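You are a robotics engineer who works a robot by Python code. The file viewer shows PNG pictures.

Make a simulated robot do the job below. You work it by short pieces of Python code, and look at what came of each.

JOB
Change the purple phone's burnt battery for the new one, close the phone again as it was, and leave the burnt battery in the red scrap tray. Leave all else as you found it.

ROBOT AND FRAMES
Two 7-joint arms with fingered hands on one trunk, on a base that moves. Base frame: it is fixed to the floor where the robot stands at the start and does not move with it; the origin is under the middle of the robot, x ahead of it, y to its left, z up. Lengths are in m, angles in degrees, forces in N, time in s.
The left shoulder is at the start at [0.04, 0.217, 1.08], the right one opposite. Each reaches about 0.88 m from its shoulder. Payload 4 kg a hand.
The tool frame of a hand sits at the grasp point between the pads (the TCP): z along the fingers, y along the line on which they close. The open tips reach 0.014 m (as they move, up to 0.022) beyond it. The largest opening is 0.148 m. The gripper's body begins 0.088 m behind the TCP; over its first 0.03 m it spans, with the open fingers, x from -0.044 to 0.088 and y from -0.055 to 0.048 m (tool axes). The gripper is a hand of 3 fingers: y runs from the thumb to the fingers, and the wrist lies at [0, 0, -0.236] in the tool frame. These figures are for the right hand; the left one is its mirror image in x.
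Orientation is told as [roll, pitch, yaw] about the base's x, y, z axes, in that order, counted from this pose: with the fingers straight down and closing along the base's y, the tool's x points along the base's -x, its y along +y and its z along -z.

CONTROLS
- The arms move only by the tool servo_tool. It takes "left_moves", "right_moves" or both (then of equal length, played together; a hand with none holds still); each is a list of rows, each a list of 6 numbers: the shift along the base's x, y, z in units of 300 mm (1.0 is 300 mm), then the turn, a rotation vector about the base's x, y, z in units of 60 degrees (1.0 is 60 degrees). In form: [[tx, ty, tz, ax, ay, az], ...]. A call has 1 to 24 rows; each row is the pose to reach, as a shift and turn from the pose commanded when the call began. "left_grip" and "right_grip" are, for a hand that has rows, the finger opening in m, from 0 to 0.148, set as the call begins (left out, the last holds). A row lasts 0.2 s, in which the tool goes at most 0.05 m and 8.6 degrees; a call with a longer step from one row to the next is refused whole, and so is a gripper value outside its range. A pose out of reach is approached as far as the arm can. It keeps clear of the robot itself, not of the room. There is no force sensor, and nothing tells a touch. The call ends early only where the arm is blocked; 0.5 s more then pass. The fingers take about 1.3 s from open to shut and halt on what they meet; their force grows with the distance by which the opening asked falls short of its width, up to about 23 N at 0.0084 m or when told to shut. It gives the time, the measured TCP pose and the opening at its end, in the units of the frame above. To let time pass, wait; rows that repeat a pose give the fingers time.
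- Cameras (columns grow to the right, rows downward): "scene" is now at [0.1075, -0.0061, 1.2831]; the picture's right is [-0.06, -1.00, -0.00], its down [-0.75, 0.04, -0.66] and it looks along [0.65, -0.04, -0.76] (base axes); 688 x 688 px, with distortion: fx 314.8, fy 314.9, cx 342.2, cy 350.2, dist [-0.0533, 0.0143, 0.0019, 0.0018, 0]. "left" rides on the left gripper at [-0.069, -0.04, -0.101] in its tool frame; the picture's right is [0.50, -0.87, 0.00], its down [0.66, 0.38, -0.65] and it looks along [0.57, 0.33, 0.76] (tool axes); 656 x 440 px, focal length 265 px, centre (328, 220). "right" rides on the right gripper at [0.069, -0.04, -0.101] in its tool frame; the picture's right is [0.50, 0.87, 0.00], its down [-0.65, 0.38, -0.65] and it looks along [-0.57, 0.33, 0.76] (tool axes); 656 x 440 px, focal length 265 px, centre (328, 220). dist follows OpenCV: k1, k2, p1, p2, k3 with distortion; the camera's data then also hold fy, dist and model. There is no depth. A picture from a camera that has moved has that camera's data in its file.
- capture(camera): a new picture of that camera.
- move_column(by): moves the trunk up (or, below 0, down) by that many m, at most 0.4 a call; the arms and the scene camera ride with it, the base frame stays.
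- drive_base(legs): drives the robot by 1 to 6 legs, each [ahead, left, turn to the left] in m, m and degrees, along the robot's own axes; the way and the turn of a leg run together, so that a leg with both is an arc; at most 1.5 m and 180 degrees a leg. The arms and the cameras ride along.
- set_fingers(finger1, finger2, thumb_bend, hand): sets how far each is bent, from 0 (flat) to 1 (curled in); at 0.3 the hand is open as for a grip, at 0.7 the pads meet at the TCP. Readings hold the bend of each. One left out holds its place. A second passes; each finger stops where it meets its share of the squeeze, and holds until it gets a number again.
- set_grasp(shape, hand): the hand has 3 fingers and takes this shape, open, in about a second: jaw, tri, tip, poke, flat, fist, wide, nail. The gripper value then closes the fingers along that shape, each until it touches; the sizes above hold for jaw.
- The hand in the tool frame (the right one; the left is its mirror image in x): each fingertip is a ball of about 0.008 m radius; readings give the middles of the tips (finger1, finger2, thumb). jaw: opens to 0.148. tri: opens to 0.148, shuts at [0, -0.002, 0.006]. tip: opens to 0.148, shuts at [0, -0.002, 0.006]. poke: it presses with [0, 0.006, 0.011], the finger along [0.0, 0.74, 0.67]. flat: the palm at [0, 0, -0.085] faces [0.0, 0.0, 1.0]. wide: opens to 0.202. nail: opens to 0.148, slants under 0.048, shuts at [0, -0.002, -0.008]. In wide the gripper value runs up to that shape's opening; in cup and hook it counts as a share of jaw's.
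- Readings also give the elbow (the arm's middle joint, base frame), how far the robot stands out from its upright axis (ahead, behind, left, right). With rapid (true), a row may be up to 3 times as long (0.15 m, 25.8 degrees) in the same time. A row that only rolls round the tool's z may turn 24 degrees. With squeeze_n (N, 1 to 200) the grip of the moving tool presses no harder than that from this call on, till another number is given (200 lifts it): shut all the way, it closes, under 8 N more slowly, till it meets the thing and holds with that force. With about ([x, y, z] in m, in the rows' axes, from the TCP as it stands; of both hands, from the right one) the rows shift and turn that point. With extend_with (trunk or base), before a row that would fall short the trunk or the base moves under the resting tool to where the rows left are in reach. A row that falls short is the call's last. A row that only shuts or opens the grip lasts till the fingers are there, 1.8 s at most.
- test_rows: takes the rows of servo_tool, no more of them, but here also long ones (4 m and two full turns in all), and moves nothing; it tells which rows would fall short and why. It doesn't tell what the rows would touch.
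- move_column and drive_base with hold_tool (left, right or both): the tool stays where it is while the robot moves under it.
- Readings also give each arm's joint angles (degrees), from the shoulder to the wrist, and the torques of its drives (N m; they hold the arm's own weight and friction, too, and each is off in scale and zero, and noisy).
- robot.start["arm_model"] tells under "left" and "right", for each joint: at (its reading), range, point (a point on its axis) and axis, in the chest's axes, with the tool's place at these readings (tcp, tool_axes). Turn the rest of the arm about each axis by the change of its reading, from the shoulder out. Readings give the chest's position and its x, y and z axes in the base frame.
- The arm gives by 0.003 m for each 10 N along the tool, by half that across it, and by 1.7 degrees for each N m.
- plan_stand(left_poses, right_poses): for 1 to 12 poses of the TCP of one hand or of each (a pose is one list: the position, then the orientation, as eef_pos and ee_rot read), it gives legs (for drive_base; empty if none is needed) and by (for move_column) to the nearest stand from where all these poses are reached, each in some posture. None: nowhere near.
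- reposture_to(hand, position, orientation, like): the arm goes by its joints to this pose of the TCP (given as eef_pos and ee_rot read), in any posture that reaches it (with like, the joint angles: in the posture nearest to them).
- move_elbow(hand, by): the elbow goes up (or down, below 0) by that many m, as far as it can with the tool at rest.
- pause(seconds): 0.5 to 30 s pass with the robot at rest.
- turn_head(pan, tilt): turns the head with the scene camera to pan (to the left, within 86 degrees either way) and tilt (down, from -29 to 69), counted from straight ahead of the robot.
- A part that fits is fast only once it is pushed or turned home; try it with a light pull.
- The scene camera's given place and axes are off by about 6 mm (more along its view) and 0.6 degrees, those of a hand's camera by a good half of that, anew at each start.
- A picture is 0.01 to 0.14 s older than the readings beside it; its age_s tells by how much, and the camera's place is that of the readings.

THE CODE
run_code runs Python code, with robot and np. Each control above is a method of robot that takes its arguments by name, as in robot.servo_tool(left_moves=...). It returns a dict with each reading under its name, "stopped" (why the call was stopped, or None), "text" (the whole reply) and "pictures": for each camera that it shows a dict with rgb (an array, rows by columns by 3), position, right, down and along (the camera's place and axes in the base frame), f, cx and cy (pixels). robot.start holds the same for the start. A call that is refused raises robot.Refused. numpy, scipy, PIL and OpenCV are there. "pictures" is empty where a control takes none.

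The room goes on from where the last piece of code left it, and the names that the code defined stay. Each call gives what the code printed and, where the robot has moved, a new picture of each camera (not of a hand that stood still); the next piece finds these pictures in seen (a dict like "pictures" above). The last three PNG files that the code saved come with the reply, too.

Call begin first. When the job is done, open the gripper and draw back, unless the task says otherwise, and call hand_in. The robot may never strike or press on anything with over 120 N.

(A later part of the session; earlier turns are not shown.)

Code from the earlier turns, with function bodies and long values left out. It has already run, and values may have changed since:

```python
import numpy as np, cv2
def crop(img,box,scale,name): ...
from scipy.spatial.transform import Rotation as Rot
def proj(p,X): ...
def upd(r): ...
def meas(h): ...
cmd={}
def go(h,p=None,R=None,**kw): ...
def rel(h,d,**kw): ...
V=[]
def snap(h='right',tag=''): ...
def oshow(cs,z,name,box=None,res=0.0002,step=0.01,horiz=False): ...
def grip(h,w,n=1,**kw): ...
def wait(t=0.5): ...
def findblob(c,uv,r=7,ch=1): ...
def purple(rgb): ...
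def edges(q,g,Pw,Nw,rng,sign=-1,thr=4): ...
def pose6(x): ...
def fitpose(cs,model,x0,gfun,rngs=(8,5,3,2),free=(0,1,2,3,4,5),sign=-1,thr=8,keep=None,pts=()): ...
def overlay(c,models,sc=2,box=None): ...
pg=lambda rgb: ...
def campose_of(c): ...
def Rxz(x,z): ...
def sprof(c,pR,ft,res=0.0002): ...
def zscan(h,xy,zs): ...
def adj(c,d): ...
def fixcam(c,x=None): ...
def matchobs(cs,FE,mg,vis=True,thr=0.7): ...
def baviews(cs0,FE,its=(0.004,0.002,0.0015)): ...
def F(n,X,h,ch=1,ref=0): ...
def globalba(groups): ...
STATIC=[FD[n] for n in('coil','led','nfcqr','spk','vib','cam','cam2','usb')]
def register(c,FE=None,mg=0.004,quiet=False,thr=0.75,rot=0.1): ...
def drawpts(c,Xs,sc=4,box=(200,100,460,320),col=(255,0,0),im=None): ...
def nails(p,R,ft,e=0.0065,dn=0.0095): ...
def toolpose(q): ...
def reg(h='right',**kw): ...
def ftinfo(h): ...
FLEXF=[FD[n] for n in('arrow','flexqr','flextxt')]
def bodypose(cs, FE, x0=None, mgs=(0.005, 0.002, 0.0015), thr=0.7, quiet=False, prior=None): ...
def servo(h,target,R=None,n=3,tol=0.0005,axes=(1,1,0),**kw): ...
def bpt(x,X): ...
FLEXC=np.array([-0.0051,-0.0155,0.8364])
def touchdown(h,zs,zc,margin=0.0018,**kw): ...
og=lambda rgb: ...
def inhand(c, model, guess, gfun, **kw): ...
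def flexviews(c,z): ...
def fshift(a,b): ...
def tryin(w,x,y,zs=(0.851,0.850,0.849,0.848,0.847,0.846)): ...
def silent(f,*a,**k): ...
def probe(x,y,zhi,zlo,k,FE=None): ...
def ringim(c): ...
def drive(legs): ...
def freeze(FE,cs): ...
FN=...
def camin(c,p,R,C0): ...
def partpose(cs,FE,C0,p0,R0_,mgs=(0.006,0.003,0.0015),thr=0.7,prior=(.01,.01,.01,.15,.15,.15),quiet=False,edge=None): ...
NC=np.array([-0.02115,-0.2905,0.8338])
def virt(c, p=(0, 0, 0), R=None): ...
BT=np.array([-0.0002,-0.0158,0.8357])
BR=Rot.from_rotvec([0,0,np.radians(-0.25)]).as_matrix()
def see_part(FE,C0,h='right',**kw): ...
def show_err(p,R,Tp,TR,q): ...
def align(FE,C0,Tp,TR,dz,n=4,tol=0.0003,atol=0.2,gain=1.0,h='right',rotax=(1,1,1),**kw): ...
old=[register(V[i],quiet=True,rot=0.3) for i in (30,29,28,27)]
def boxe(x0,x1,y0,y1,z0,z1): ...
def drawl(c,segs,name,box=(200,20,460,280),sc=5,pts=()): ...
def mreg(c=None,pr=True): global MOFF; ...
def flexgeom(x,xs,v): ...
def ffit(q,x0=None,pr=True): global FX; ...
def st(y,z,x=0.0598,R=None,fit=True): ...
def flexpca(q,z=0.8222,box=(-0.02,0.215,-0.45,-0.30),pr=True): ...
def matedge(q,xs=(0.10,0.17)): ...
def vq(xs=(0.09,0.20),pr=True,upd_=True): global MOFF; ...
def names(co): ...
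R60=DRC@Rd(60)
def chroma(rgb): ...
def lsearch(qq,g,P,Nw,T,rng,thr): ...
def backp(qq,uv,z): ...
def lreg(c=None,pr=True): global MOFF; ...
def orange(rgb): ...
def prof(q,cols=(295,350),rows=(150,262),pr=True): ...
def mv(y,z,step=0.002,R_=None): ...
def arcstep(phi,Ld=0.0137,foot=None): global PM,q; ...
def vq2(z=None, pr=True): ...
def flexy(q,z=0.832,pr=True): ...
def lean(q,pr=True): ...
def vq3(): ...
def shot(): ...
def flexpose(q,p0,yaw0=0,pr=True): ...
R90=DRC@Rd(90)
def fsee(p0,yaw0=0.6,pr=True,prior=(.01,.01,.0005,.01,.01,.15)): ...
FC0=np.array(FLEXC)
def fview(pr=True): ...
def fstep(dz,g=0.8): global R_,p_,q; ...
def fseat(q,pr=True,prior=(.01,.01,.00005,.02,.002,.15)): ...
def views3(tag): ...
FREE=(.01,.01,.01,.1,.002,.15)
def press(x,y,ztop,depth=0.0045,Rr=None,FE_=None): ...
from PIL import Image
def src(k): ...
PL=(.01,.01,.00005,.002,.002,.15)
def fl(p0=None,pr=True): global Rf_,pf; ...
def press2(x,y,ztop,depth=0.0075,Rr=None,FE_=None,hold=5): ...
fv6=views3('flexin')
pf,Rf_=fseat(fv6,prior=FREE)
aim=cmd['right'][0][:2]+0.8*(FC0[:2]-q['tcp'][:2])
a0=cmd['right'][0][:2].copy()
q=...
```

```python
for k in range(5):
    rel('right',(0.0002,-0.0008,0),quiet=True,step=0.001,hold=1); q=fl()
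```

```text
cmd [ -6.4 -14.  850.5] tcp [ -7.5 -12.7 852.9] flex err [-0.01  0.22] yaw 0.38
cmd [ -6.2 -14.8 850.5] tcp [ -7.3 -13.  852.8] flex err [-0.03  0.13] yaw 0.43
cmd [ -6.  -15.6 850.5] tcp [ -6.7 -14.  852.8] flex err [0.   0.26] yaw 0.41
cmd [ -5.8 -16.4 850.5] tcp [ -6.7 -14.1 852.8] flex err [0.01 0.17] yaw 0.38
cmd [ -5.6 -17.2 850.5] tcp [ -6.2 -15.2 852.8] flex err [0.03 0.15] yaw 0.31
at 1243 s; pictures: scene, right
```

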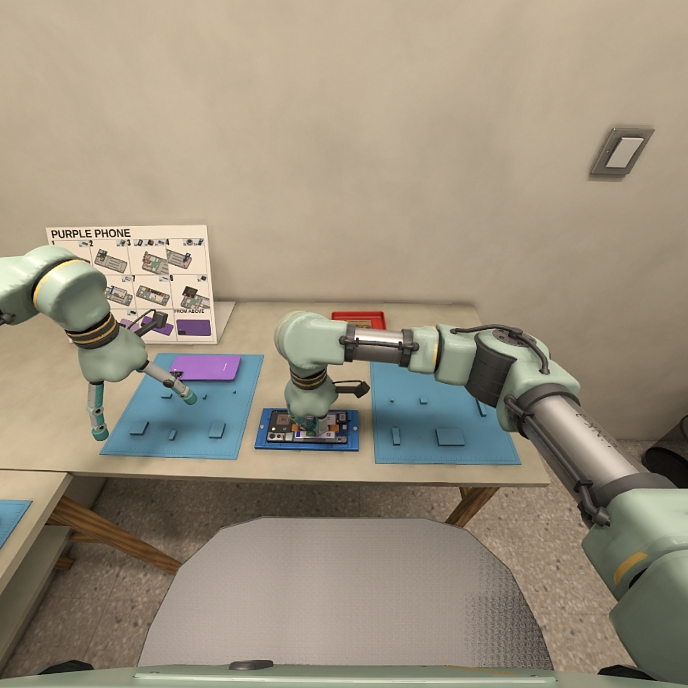

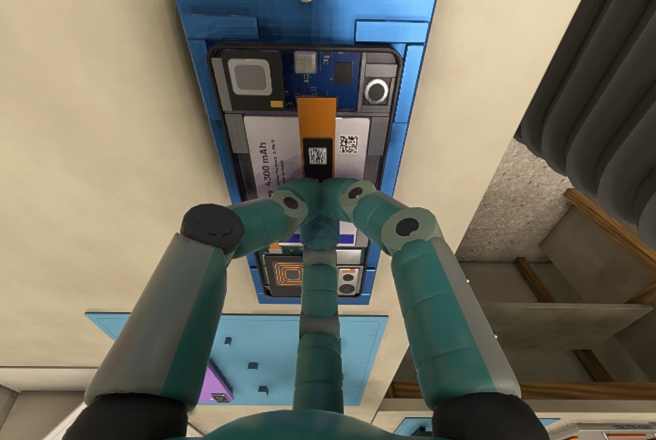

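```python
rel('right',(0,0,0.008),quiet=True,step=0.003)
qa=press2(-0.0051,0.0255,0.8364,depth=0.007)
qb=press2(-0.0051,-0.057,0.8364,depth=0.007)
qc=press2(-0.0051,-0.0155,0.8364,depth=0.006)
go('right',(-0.0095,-0.0168,0.875),R90,quiet=True)
upd(robot.set_grasp(shape='nail',hand='right')); grip('right',0.032,n=1)
go('right',(-0.0092,-0.0175,0.845),R90,quiet=True,hold=2,step=0.012)
q=servo('right',(-0.0083,-0.016,0),rot=0.3,n=2); aim=cmd['right'][0][:2].copy()
for z in (0.839,0.837,0.8355):
    go('right',(aim[0],aim[1],z),R90,quiet=True,hold=1,step=0.003); q=fl()
T=[q]; ftinfo('right')
grip('right',0.0,2,squeeze_n=1.5); 
for k in range(3):
    wait(1); q=fl(); ftinfo('right')
T.append(q)
Image.fromarray(np.hstack([np.array(Image.fromarray(c_['rgb']).crop((210,60,440,310)).resize((690,750),Image.LANCZOS)) for c_ in T])).save('t7.png')
```

```text
cmd [ -5.1  25.5 856.6] reg tcp [ -5.3  25.1 857.7] [ 0.  -0.2 60.2] meas [ -4.5  25.  856.5]
cmd [ -4.9  25.8 844.7] reg tcp [ -5.   25.9 853.2] [ 0.1 -0.3 60.2] meas [ -3.7  25.7 851.4]
 r [4.8 6.4 5.7] zt [6.3 6.4 5.3] w 0.0 [0.71, 0.71, 0.7]
force est 24 N
cmd [ -5.1 -57.  856.6] reg tcp [ -5.3 -58.  857.5] [-0.4  0.1 60.1] meas [ -5.3 -58.8 857.3]
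cmd [ -5.  -56.2 844.9] reg tcp [ -5.  -55.3 852.5] [-0.5 -0.  60.1] meas [ -4.2 -56.9 852.1]
 r [4.5 6.4 5.7] zt [6.3 6.4 5.3] w 0.0 [0.71, 0.71, 0.7]
force est 22 N
cmd [ -5.1 -15.5 856.6] reg tcp [ -4.  -14.7 856.1] [-0.5  0.2 60.2] meas [ -3.1 -16.9 855.3]
cmd [ -6.  -16.1 847. ] reg tcp [ -5.7 -15.5 852.5] [-0.4  0.2 60.3] meas [ -5.6 -16.6 852. ]
 r [6.2 6.4 5.7] zt [5.8 6.4 5.3] w 0.0 [0.71, 0.71, 0.7]
force est 20 N
cmd [ -9.2 -17.5 845. ] reg tcp [ -8.2 -16.1 846.1] [-0.2  0.4 89.8] meas [ -7.6 -17.4 845.6]
cmd [ -9.2 -17.5 839. ] tcp [ -8.1 -16.2 840.2] flex err [-0.42  0.63] yaw 0.27
cmd [ -9.2 -17.5 837. ] tcp [ -8.  -16.5 838.4] flex err [-0.3   0.44] yaw 0.18
cmd [ -9.2 -17.5 835.5] tcp [ -7.9 -16.5 837.4] flex err [-0.31  0.43] yaw 0.26
 r [23.6 24.6 23.8] zt [-7.6 -8.3 -8.1] w 0.0318 [0.66, 0.66, 0.55]
cmd [ -9.2 -17.5 835.5] tcp [ -9.2 -14.2 836.9] flex err [-0.32  0.49] yaw 0.16
 r [20.1 18.4 15.7] zt [-8.9 -7.4 -7.3] w 0.0207 [0.69, 0.7, 0.59]
cmd [ -9.2 -17.5 835.5] tcp [ -9.2 -14.2 836.9] flex err [-0.38  0.59] yaw 0.09
 r [20.1 18.4 15.7] zt [-8.9 -7.4 -7.3] w 0.0207 [0.69, 0.7, 0.59]
cmd [ -9.2 -17.5 835.5] tcp [ -9.2 -14.1 836.9] flex err [-0.38  0.55] yaw 0.07
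 r [20.1 18.4 15.7] zt [-8.9 -7.4 -7.3] w 0.0207 [0.69, 0.7, 0.59]
at 1276 s; pictures: scene, right, t7.png
```

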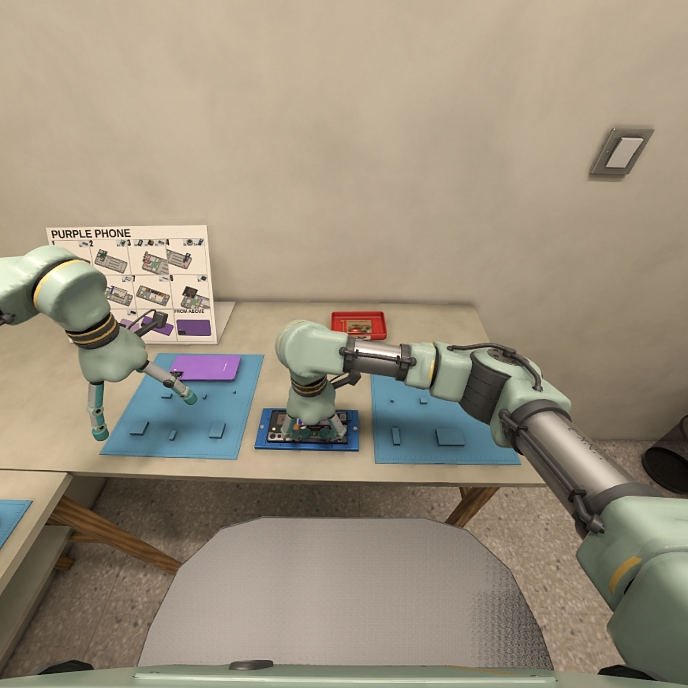

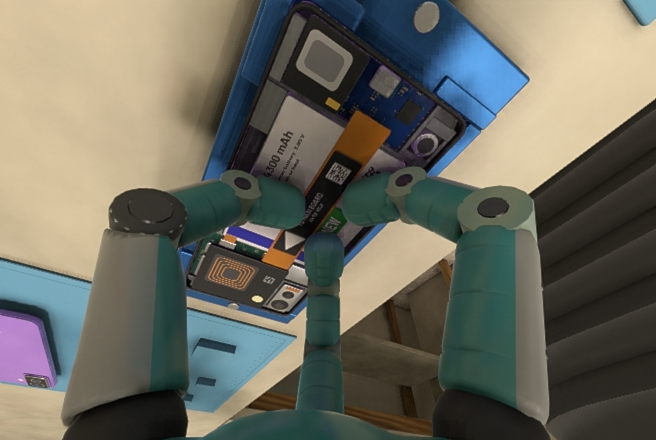

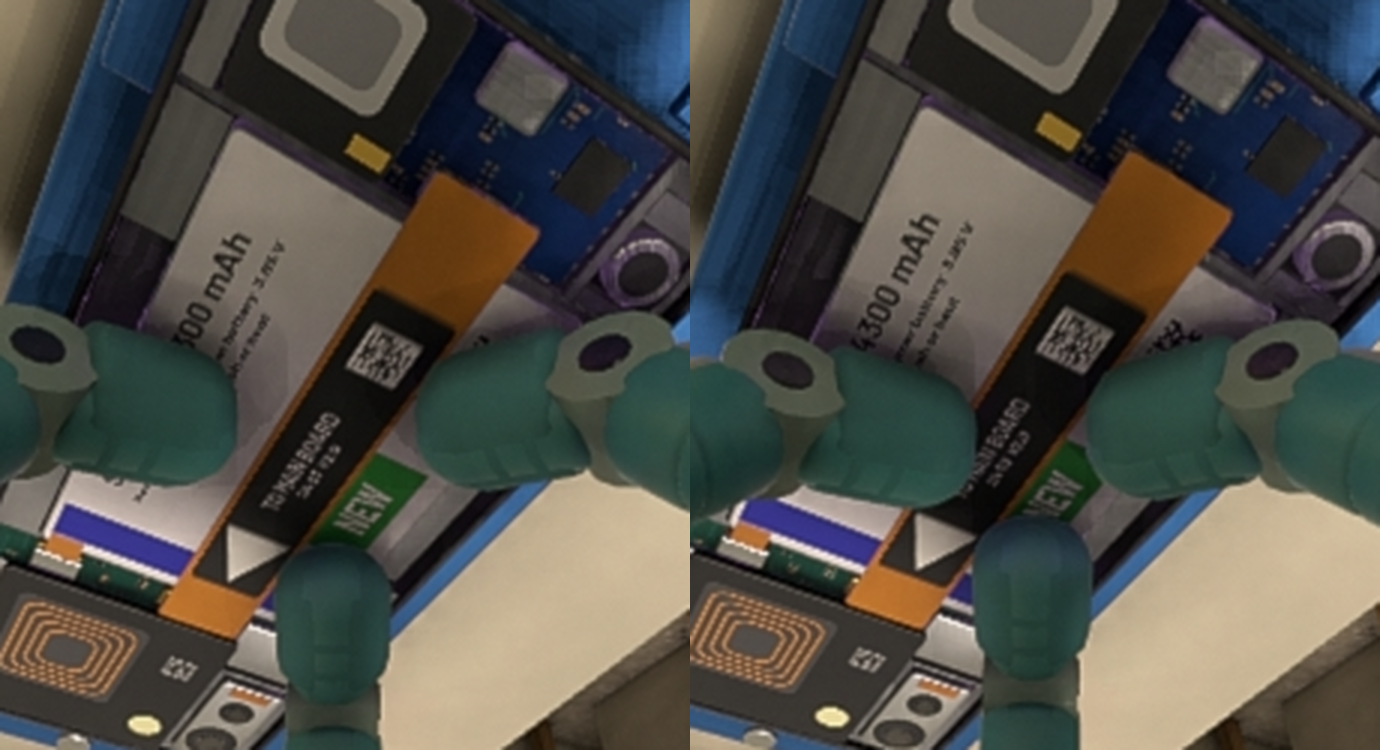

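```python
T=[q]
for z in (0.8362,0.8369,0.8376,0.8384):
    go('right',(aim[0],aim[1],z),R90,quiet=True,hold=3,step=0.001); q=fl(); ftinfo('right'); T.append(q)
    print('    screw',np.round(findblob(q,(426,17),15,ch=0),1),'vib',np.round(findblob(q,(427,146),12),1))
    if np.abs((pf-FC0)[:2]-[-0.00035,0.0005]).max()>0.0006: break
Image.fromarray(np.hstack([np.array(Image.fromarray(c_['rgb']).crop((210,0,480,310)).resize((540,620),Image.LANCZOS)) for c_ in (T[0],T[-2],T[-1])])).save('t8.png')
```

```text
cmd [ -9.2 -17.5 836.2] tcp [ -9.3 -14.1 836.9] flex err [-0.42  0.66] yaw 0.04
 r [20.1 18.4 15.7] zt [-8.9 -7.4 -7.3] w 0.0206 [0.69, 0.7, 0.59]
    screw [426.4  16.5] vib [428.6 137.4]
cmd [ -9.2 -17.5 836.9] tcp [ -9.5 -15.1 837.5] flex err [-0.45  0.7 ] yaw 0.06
 r [20.1 18.  15.7] zt [-8.9 -7.2 -7.3] w 0.0205 [0.69, 0.7, 0.59]
    screw [423.   18.7] vib [426.7 138.1]
cmd [ -9.2 -17.5 837.6] tcp [ -8.5 -15.1 838.3] flex err [-0.4   0.71] yaw 0.13
 r [17.1 11.9 12.2] zt [-8.9 -9.4 -7.8] w 0.0122 [0.71, 0.73, 0.61]
    screw [424.6  20. ] vib [429.  139.7]
cmd [ -9.2 -17.5 838.4] tcp [ -8.5 -15.  839.3] flex err [-0.43  0.75] yaw 0.10
 r [8.9 7.6 6.8] zt [-7.2 -6.8 -6.5] w 0.0002 [0.74, 0.74, 0.65]
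    screw [423.8  19.8] vib [428.9 140. ]
at 1282 s; pictures: scene, right, t8.png
```

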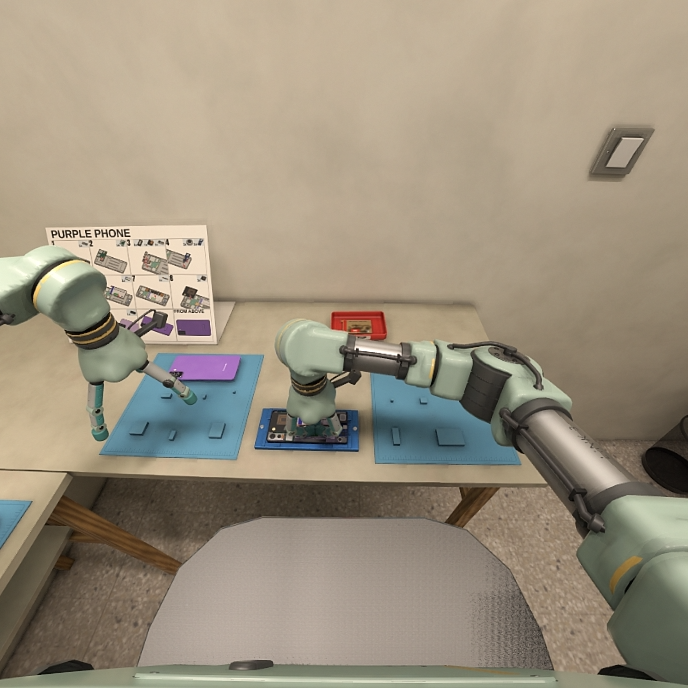

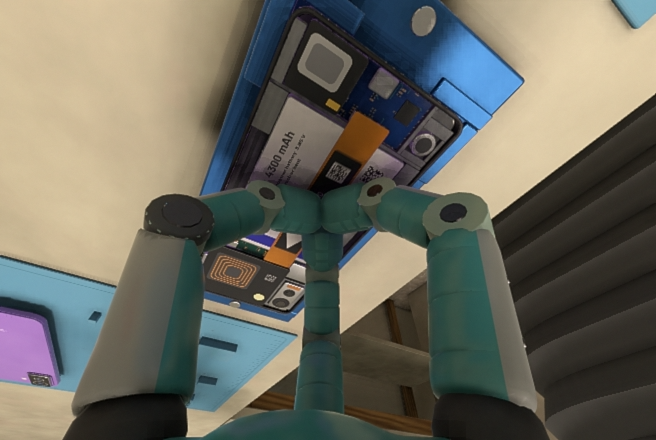

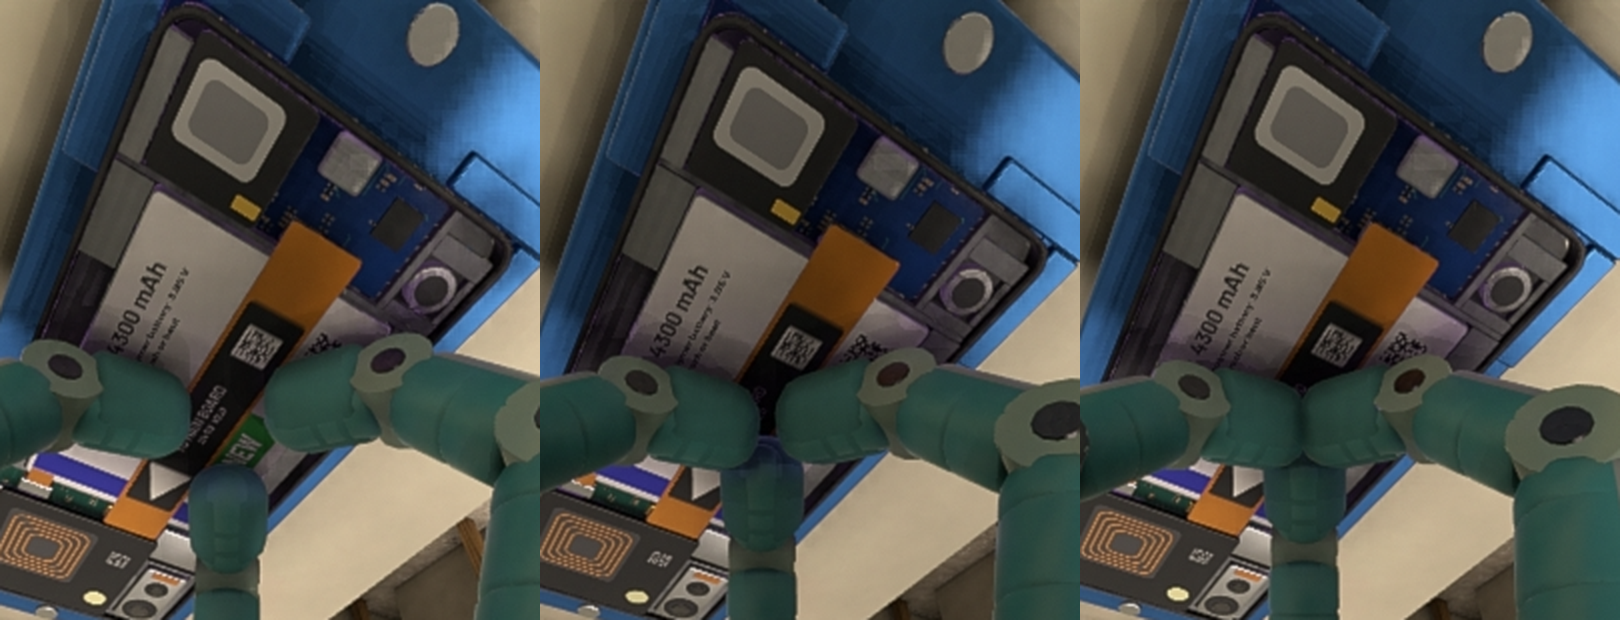

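```python
rel('right',(0,0,0.004),quiet=True,step=0.002); rel('right',(0,0,0.035),quiet=True,step=0.008)
upd(robot.set_grasp(shape='jaw',hand='right')); grip('right',0.148,n=1,squeeze_n=200)
go('right',(-0.005,-0.016,0.875),R60,quiet=True); grip('right',0.002,n=2)
qa=press2(-0.0051,0.0255,0.8364,depth=0.006,hold=3)
qb=press2(-0.0051,-0.057,0.8364,depth=0.006,hold=3)
qc=press2(-0.0051,-0.0155,0.8364,depth=0.006,hold=3)
go('right',(-0.005,-0.016,0.88),R60,quiet=True); grip('right',0.148,n=1)
fv7=views3('flexin'); pf,Rf_=fseat(fv7,prior=FREE)
partpose(fv7,FN,NC,BT,BR,mgs=(0.003,0.0015))
oshow([old[3],fv7[2]],0.833,'t9.png',box=(-0.05,0.05,-0.105,0.105),res=0.00017)
```

```text
cmd [ -5.1  25.5 856.6] reg tcp [ -5.7  26.3 859.1] [ 0.1  0.1 60. ] meas [ -5.5  26.1 857.2]
cmd [ -4.6  24.8 844.6] reg tcp [ -4.4  26.6 852. ] [ 0.2 -0.5 60. ] meas [ -3.2  23.8 852.6]
 r [5.8 4.9 6.9] zt [6.2 5.6 4.7] w 0.0 [0.71, 0.71, 0.7]
force est 16 N
cmd [ -5.1 -57.  856.6] reg tcp [ -4.2 -56.2 856.8] [-0.2  0.1 60.1] meas [ -4.3 -58.9 857.4]
cmd [ -5.8 -57.6 846.5] reg tcp [ -4.6 -55.4 852.5] [-0.3  0.3 60. ] meas [ -4.1 -57.2 851.3]
 r [5.8 5.2 6.9] zt [6.2 5.7 4.7] w 0.0 [0.71, 0.71, 0.7]
force est 19 N
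cmd [ -5.1 -15.5 856.6] reg tcp [ -5.1 -12.9 858.1] [-0.3  0.3 60.1] meas [ -4.6 -13.8 858. ]
cmd [ -5.1 -17.6 845.4] reg tcp [ -4.8 -15.  852.4] [-0.3 -0.  60.1] meas [ -4.2 -17.2 851.9]
 r [5.8 4.1 6.9] zt [6.2 6.7 4.7] w 0.0 [0.71, 0.71, 0.7]
force est 18 N
flex err mm [ 0.02 -0.14  0.07] deg [0.11 0.   1.  ]
part mm [ -0.33 -15.63 835.6 ] deg [-0.23 -0.31 -0.43] ['new', 'new', 'new', 'qr', 'qr', 'qr', 'txt', 'txt', 'txt', 'txt2', 'txt2', 'txt2', 'stripeN', 'stripeN', 'stripeN', 'stripeF', 'stripeF', 'stripeF', 'newR', 'newR', 'newR'] med 0.96
at 1320 s; pictures: scene, right, t9.png
```

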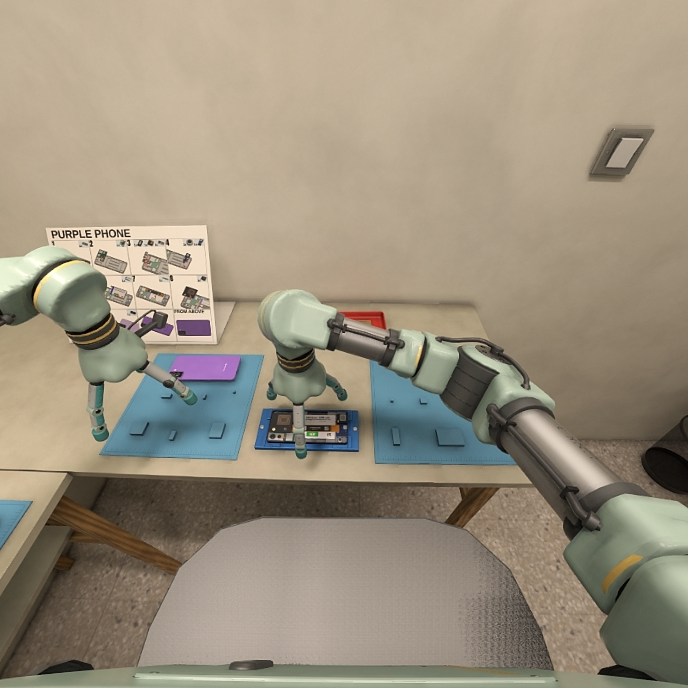

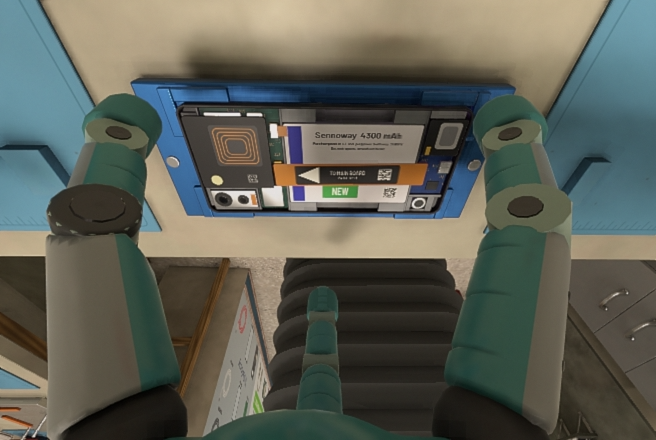

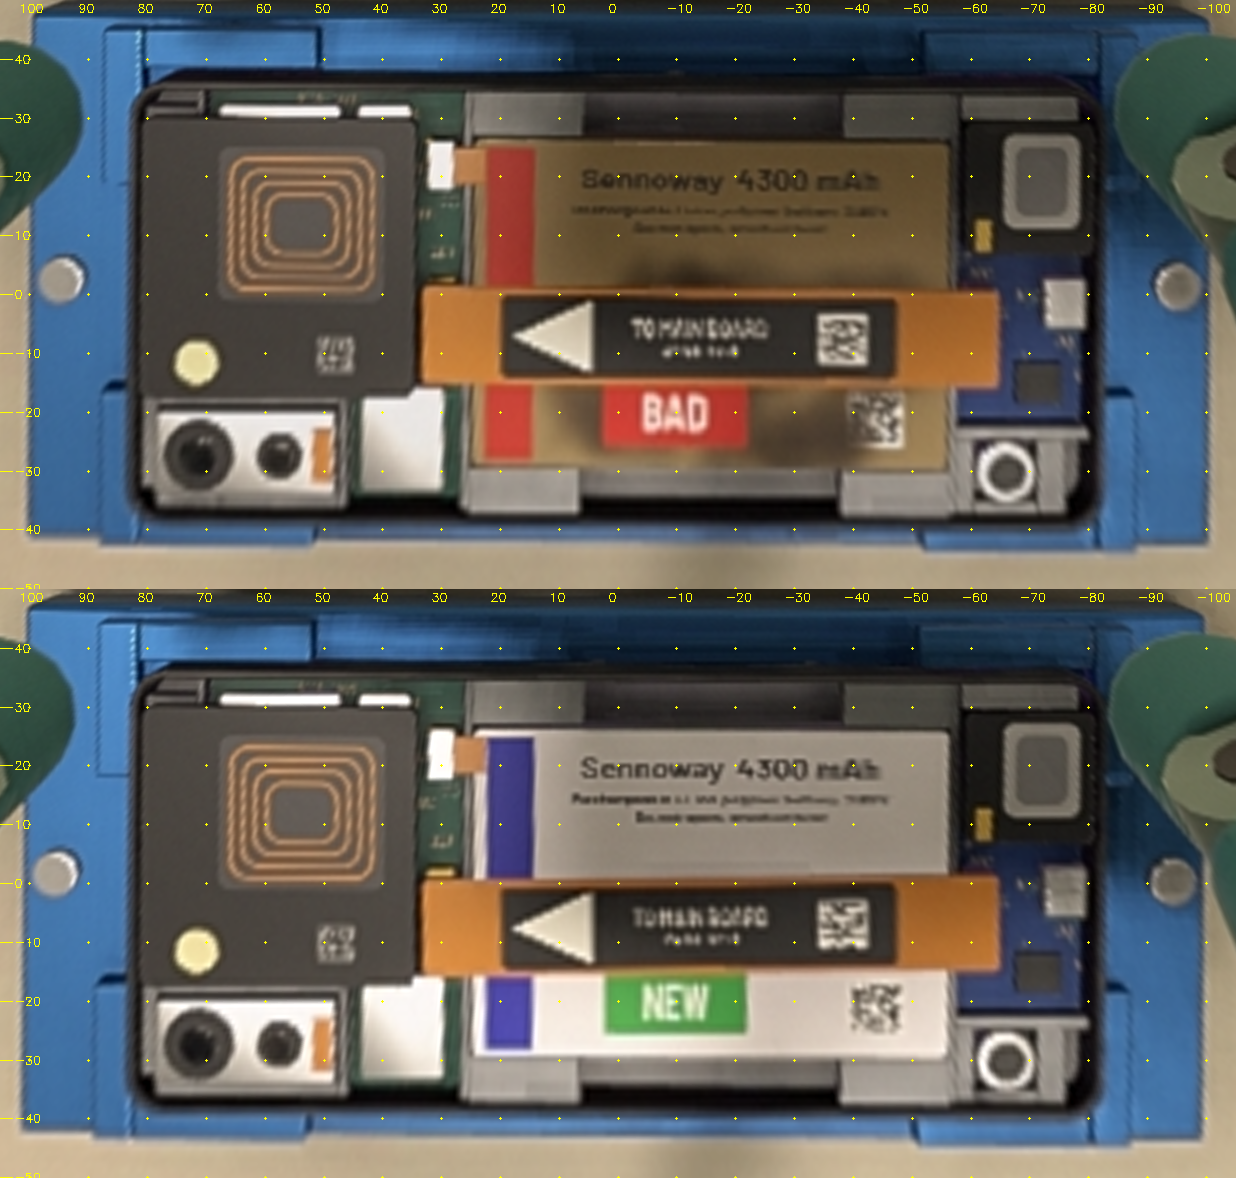

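```python
go('right',(-0.005,0.02,0.875),R60,quiet=True); grip('right',0.002,n=2)
go('right',(-0.0062,0.022,0.857),R60,quiet=True,step=0.008,hold=1); q=fl()
aim=cmd['right'][0][:2]+0.8*(np.array([-0.0062,0.022])-q['tcp'][:2])
for z in (0.853,0.8503):
    go('right',(aim[0],aim[1],z),R60,quiet=True,step=0.002,hold=1); q=fl()
y0=np.degrees(Rot.from_matrix(Rf_).as_rotvec()[2])
for k in range(6):
    rel('right',(0.0006,0,0),quiet=True,step=0.001,hold=1); q=fl()
    if np.degrees(Rot.from_matrix(Rf_).as_rotvec()[2])<y0-0.75: break
crop(q['rgb'],(200,0,460,300),4,'d3.png')
```

```text
cmd [ -6.2  22.  857. ] tcp [ -5.4  21.7 857.9] flex err [ 0.14 -1.2 ] yaw 0.89
cmd [ -6.8  22.2 853. ] tcp [ -6.5  23.3 854. ] flex err [-0.19 -0.77] yaw 0.75
cmd [ -6.8  22.2 850.3] tcp [ -6.3  23.7 852.9] flex err [-0.05 -0.68] yaw 0.87
cmd [ -6.2  22.2 850.3] tcp [ -6.3  23.7 852.9] flex err [-0.05 -0.65] yaw 0.88
cmd [ -5.6  22.2 850.3] tcp [ -5.7  22.8 854. ] flex err [ 0.01 -1.41] yaw 0.63
cmd [ -5.   22.2 850.3] tcp [ -5.6  22.7 854. ] flex err [ 0.05 -1.44] yaw 0.62
cmd [ -4.4  22.2 850.3] tcp [ -4.5  23.  853.5] flex err [ 0.01 -0.97] yaw 0.65
cmd [ -3.8  22.2 850.3] tcp [ -4.4  23.1 853.5] flex err [-0.01 -0.97] yaw 0.67
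cmd [ -3.2  22.2 850.3] tcp [ -4.1  23.1 853.5] flex err [ 0.01 -0.96] yaw 0.59
at 1335 s; pictures: scene, right, d3.png
```

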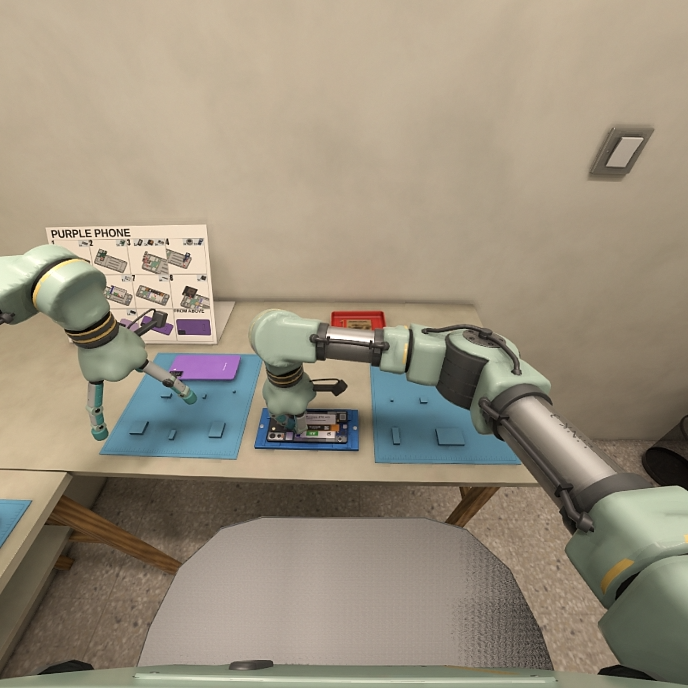

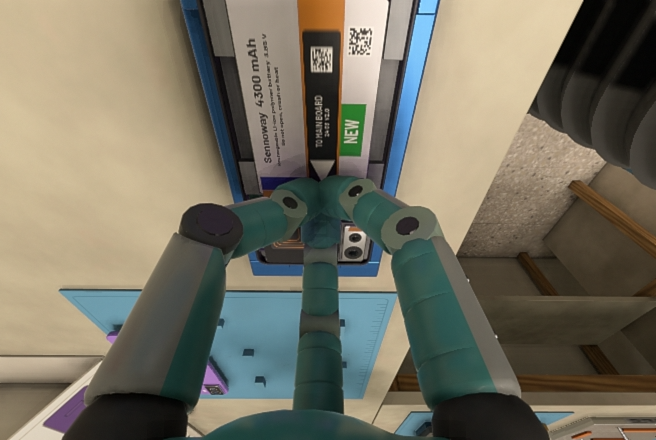

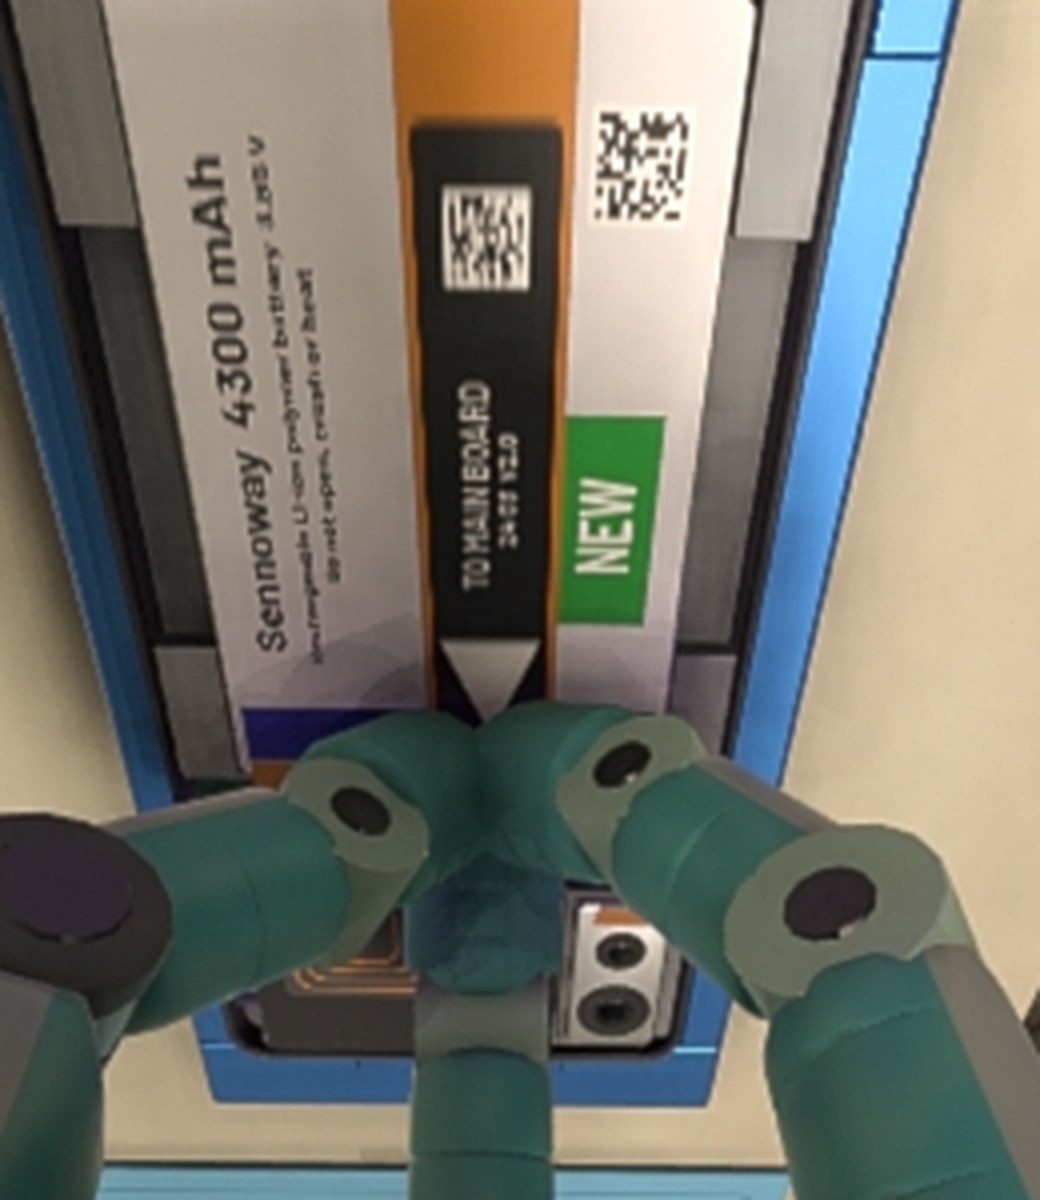

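```python
BT2=np.array([-0.00032,-0.0156,0.83562]); BR2=Rot.from_rotvec(np.radians([-0.3,-0.27,-0.41])).as_matrix()
FNW=[dict(e) for e in FN]
for e in FNW: e['X']=BT2+BR2@(e['X']-NC)
FNW=[e for e in FNW if e['n'] in ('qr','txt','txt2','new')]
def flb(c,pr=True):
    global pf,Rf_
    q=register(c,quiet=True,rot=0.3,FE=STATIC+FNW); q['tcp'],q['R']=toolpose(q)
    pf,Rf_=partpose([q],FLEXF,FLEXC,FC0,np.eye(3),mgs=(0.003,0.0015),prior=PL,quiet=True)
    if pr: print('tcp',np.round(q['tcp']*1e3,1),'flex err',np.round((pf-FC0)[:2]*1e3,2),'yaw %.2f'%np.degrees(Rot.from_matrix(Rf_).as_rotvec()[2]))
    return q
for c in V[-9:]: flb(c)
```

```text
tcp [ -5.8  23.  857.3] flex err [-0.13 -0.22] yaw 1.04
tcp [ -6.6  24.  854.2] flex err [-0.14 -0.22] yaw 1.02
tcp [ -6.5  24.2 853.4] flex err [-0.16 -0.22] yaw 0.97
tcp [ -6.5  24.1 853.4] flex err [-0.16 -0.22] yaw 0.97
tcp [ -6.   24.2 853.4] flex err [-0.15 -0.21] yaw 0.86
tcp [ -5.9  24.2 853.4] flex err [-0.14 -0.21] yaw 0.88
tcp [ -4.7  23.9 853.5] flex err [-0.13 -0.21] yaw 0.84
tcp [ -4.6  23.9 853.4] flex err [-0.14 -0.22] yaw 0.84
tcp [ -4.4  23.9 853.4] flex err [-0.14 -0.21] yaw 0.80
at 1335 s; pictures: none, as the robot has not moved
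```

```python
rel('right',(0,0,0.004),quiet=True,step=0.002,hold=1); q=flb(snap('right'))
go('right',(aim[0]-0.0005,aim[1],0.8545),R60,quiet=True,step=0.002,hold=1); q=flb(snap('right'))
go('right',(aim[0]-0.0005,aim[1],0.8490),R60,quiet=True,step=0.002,hold=1); q=flb(snap('right'))
for k in range(7):
    rel('right',(0.0006,0,0),quiet=True,step=0.001,hold=1); q=flb(snap('right'))
    if np.degrees(Rot.from_matrix(Rf_).as_rotvec()[2])<0.15: break
```

```text
tcp [ -4.2  24.1 855.8] flex err [-0.14 -0.21] yaw 0.98
tcp [ -7.9  23.1 855.4] flex err [-0.13 -0.22] yaw 1.00
tcp [ -7.8  23.5 853.4] flex err [-0.14 -0.23] yaw 0.96
tcp [ -7.7  23.5 853.3] flex err [-0.13 -0.22] yaw 0.95
tcp [ -7.4  23.5 853.3] flex err [-0.15 -0.22] yaw 0.85
tcp [ -6.6  23.8 853.3] flex err [-0.15 -0.21] yaw 0.74
tcp [ -5.7  24.  853.3] flex err [-0.14 -0.22] yaw 0.75
tcp [ -5.6  24.  853.3] flex err [-0.15 -0.21] yaw 0.73
tcp [ -5.   24.  853.4] flex err [-0.14 -0.23] yaw 0.73
tcp [ -4.3  23.9 853.4] flex err [-0.14 -0.22] yaw 0.77
at 1341 s; pictures: scene
```

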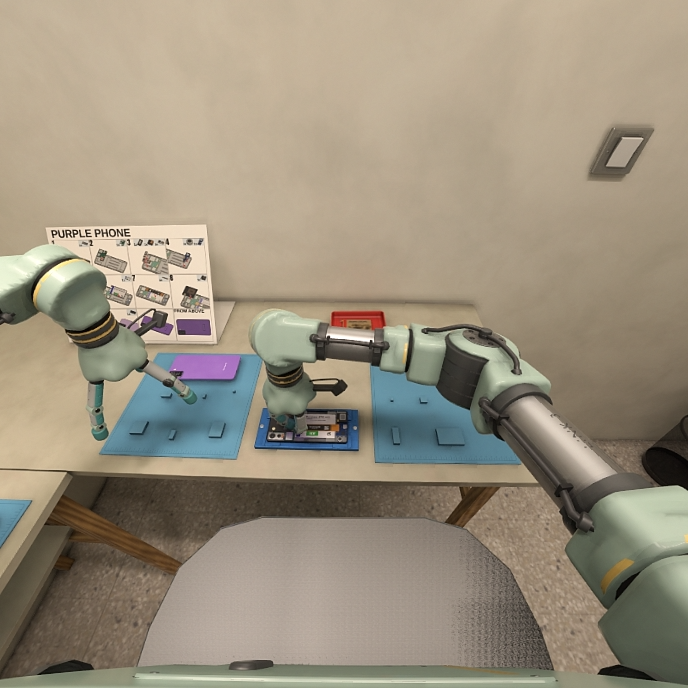

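```python
rel('right',(-0.002,0,0.008),quiet=True,step=0.003)
go('right',(-0.0095,-0.0168,0.875),R90,quiet=True)
upd(robot.set_grasp(shape='nail',hand='right')); grip('right',0.033,n=1)
go('right',(-0.0092,-0.0175,0.845),R90,quiet=True,hold=2,step=0.012)
q=servo('right',(-0.0090,-0.016,0),rot=0.3,n=2); aim=cmd['right'][0][:2].copy()
for z in (0.839,0.836,0.8342):
    go('right',(aim[0],aim[1],z),R90,quiet=True,hold=1,step=0.003); q=flb(snap('right'))
T=[q]; ftinfo('right')
grip('right',0.0,2,squeeze_n=3); wait(1); q=flb(snap('right')); ftinfo('right'); T.append(q)
Image.fromarray(np.hstack([np.array(Image.fromarray(c_['rgb']).crop((210,60,440,310)).resize((690,750),Image.LANCZOS)) for c_ in T])).save('t10.png')
```

```text
cmd [ -9.2 -17.5 845. ] reg tcp [ -9.1 -14.8 844.5] [-0.5  0.4 89.9] meas [ -8.1 -16.6 843.4]
cmd [ -9.1 -18.7 845. ] reg tcp [ -9.1 -15.7 845.1] [-0.6  0.4 89.9] meas [ -9.7 -15.9 845.5]
tcp [ -7.9 -17.1 840.2] flex err [-0.07  0.05] yaw 0.89
tcp [ -7.7 -16.  837.9] flex err [-0.07  0.05] yaw 0.86
tcp [ -8.3 -16.2 836.9] flex err [-0.11  0.06] yaw 0.96
 r [24.7 24.3 24.6] zt [-7.5 -8.9 -7.8] w 0.0334 [0.66, 0.66, 0.54]
tcp [ -9.6 -14.3 836.5] flex err [-0.03 -0.07] yaw 0.82
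 r [19.8 18.4 17. ] zt [-8.6 -8.7 -8.2] w 0.022 [0.69, 0.7, 0.58]
at 1353 s; pictures: scene, right, t10.png
```

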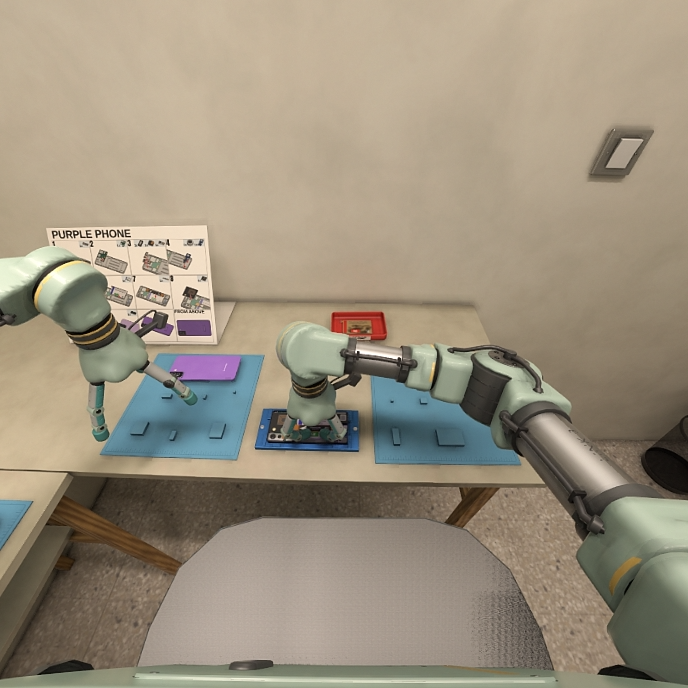

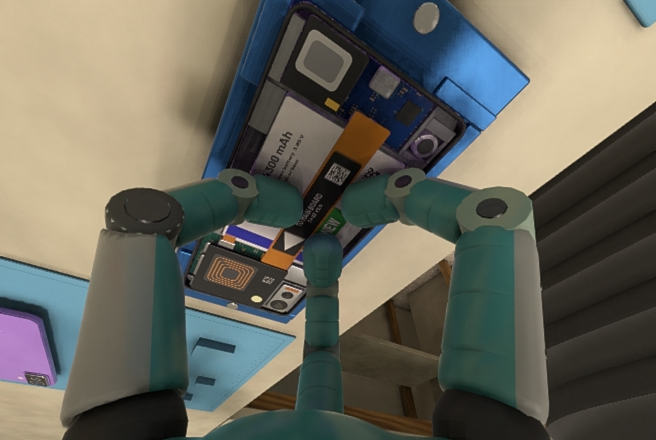

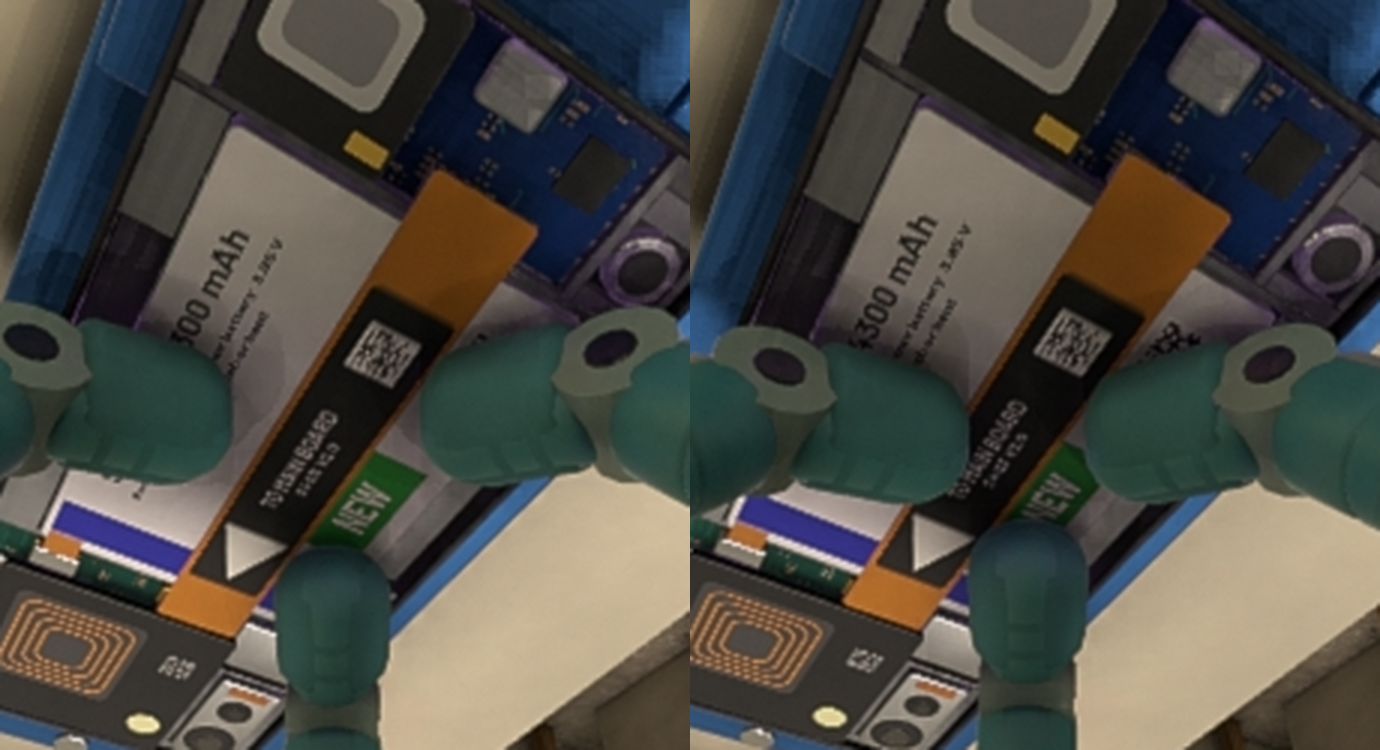

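```python
T=[q]
def rs(q):
    # where the holder's right screw appears, in phone-registered coordinates
    uv=proj(q,np.array([[-0.0009,-0.0988,0.8303]]))[0]; uv=np.clip(uv,14,600); b=findblob(q,uv,13,ch=0); return np.round(backp(q,b,0.8303)*1e3,2)
print(rs(q))
for z in (0.8352,0.8362,0.8372,0.8382,0.8392):
    go('right',(aim[0],aim[1],z),R90,quiet=True,hold=3,step=0.001); print('cmd',z,end=' '); q=flb(snap('right')); ftinfo('right'); T.append(q)
    print('    screw',rs(q),'meas z',round(meas('right')[0][2]*1e3,1))
    if np.abs((pf-FC0)[:2]).max()>0.0006 or abs(np.degrees(Rot.from_matrix(Rf_).as_rotvec()[2])-0.9)>0.6: break
Image.fromarray(np.hstack([np.array(Image.fromarray(c_['rgb']).crop((180,0,490,330)).resize((620,660),Image.LANCZOS)) for c_ in (T[0],T[-2],T[-1])])).save('t11.png')
```

```text
[ -1.57 -96.87 830.3 ]
cmd 0.8352 tcp [ -9.7 -14.6 836.7] flex err [-0.09  0.01] yaw 0.71
 r [19.8 18.4 18.4] zt [-8.6 -8.7 -8.4] w 0.0219 [0.69, 0.7, 0.58]
    screw [ -1.72 -97.08 830.3 ] meas z 836.3
cmd 0.8362 tcp [ -9.5 -16.5 837. ] flex err [-0.02 -0.05] yaw 0.83
 r [19.8 17.4 15. ] zt [-8.6 -8.5 -8.5] w 0.021 [0.7, 0.7, 0.59]
    screw [ -0.98 -97.55 830.3 ] meas z 836.8
cmd 0.8372 tcp [ -9.4 -16.3 837. ] flex err [-0.05 -0.04] yaw 0.88
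 r [19.8 17.4 15. ] zt [-8.6 -8.5 -8.5] w 0.0202 [0.7, 0.7, 0.59]
    screw [ -0.93 -97.43 830.3 ] meas z 836.8
cmd 0.8382 tcp [ -9.4 -16.3 837. ] flex err [-0.05 -0.03] yaw 0.88
 r [19.8 17.4 15. ] zt [-8.6 -8.5 -8.5] w 0.0202 [0.7, 0.7, 0.59]
    screw [ -0.97 -97.43 830.3 ] meas z 836.8
cmd 0.8392 tcp [ -8.2 -16.4 839. ] flex err [ 0.19 -0.28] yaw 0.72
 r [12.1  8.1  6.6] zt [-8.4 -8.2 -8.2] w 0.001 [0.73, 0.74, 0.64]
    screw [ -1.01 -97.43 830.3 ] meas z 838.6
at 1364 s; pictures: scene, right, t11.png
```

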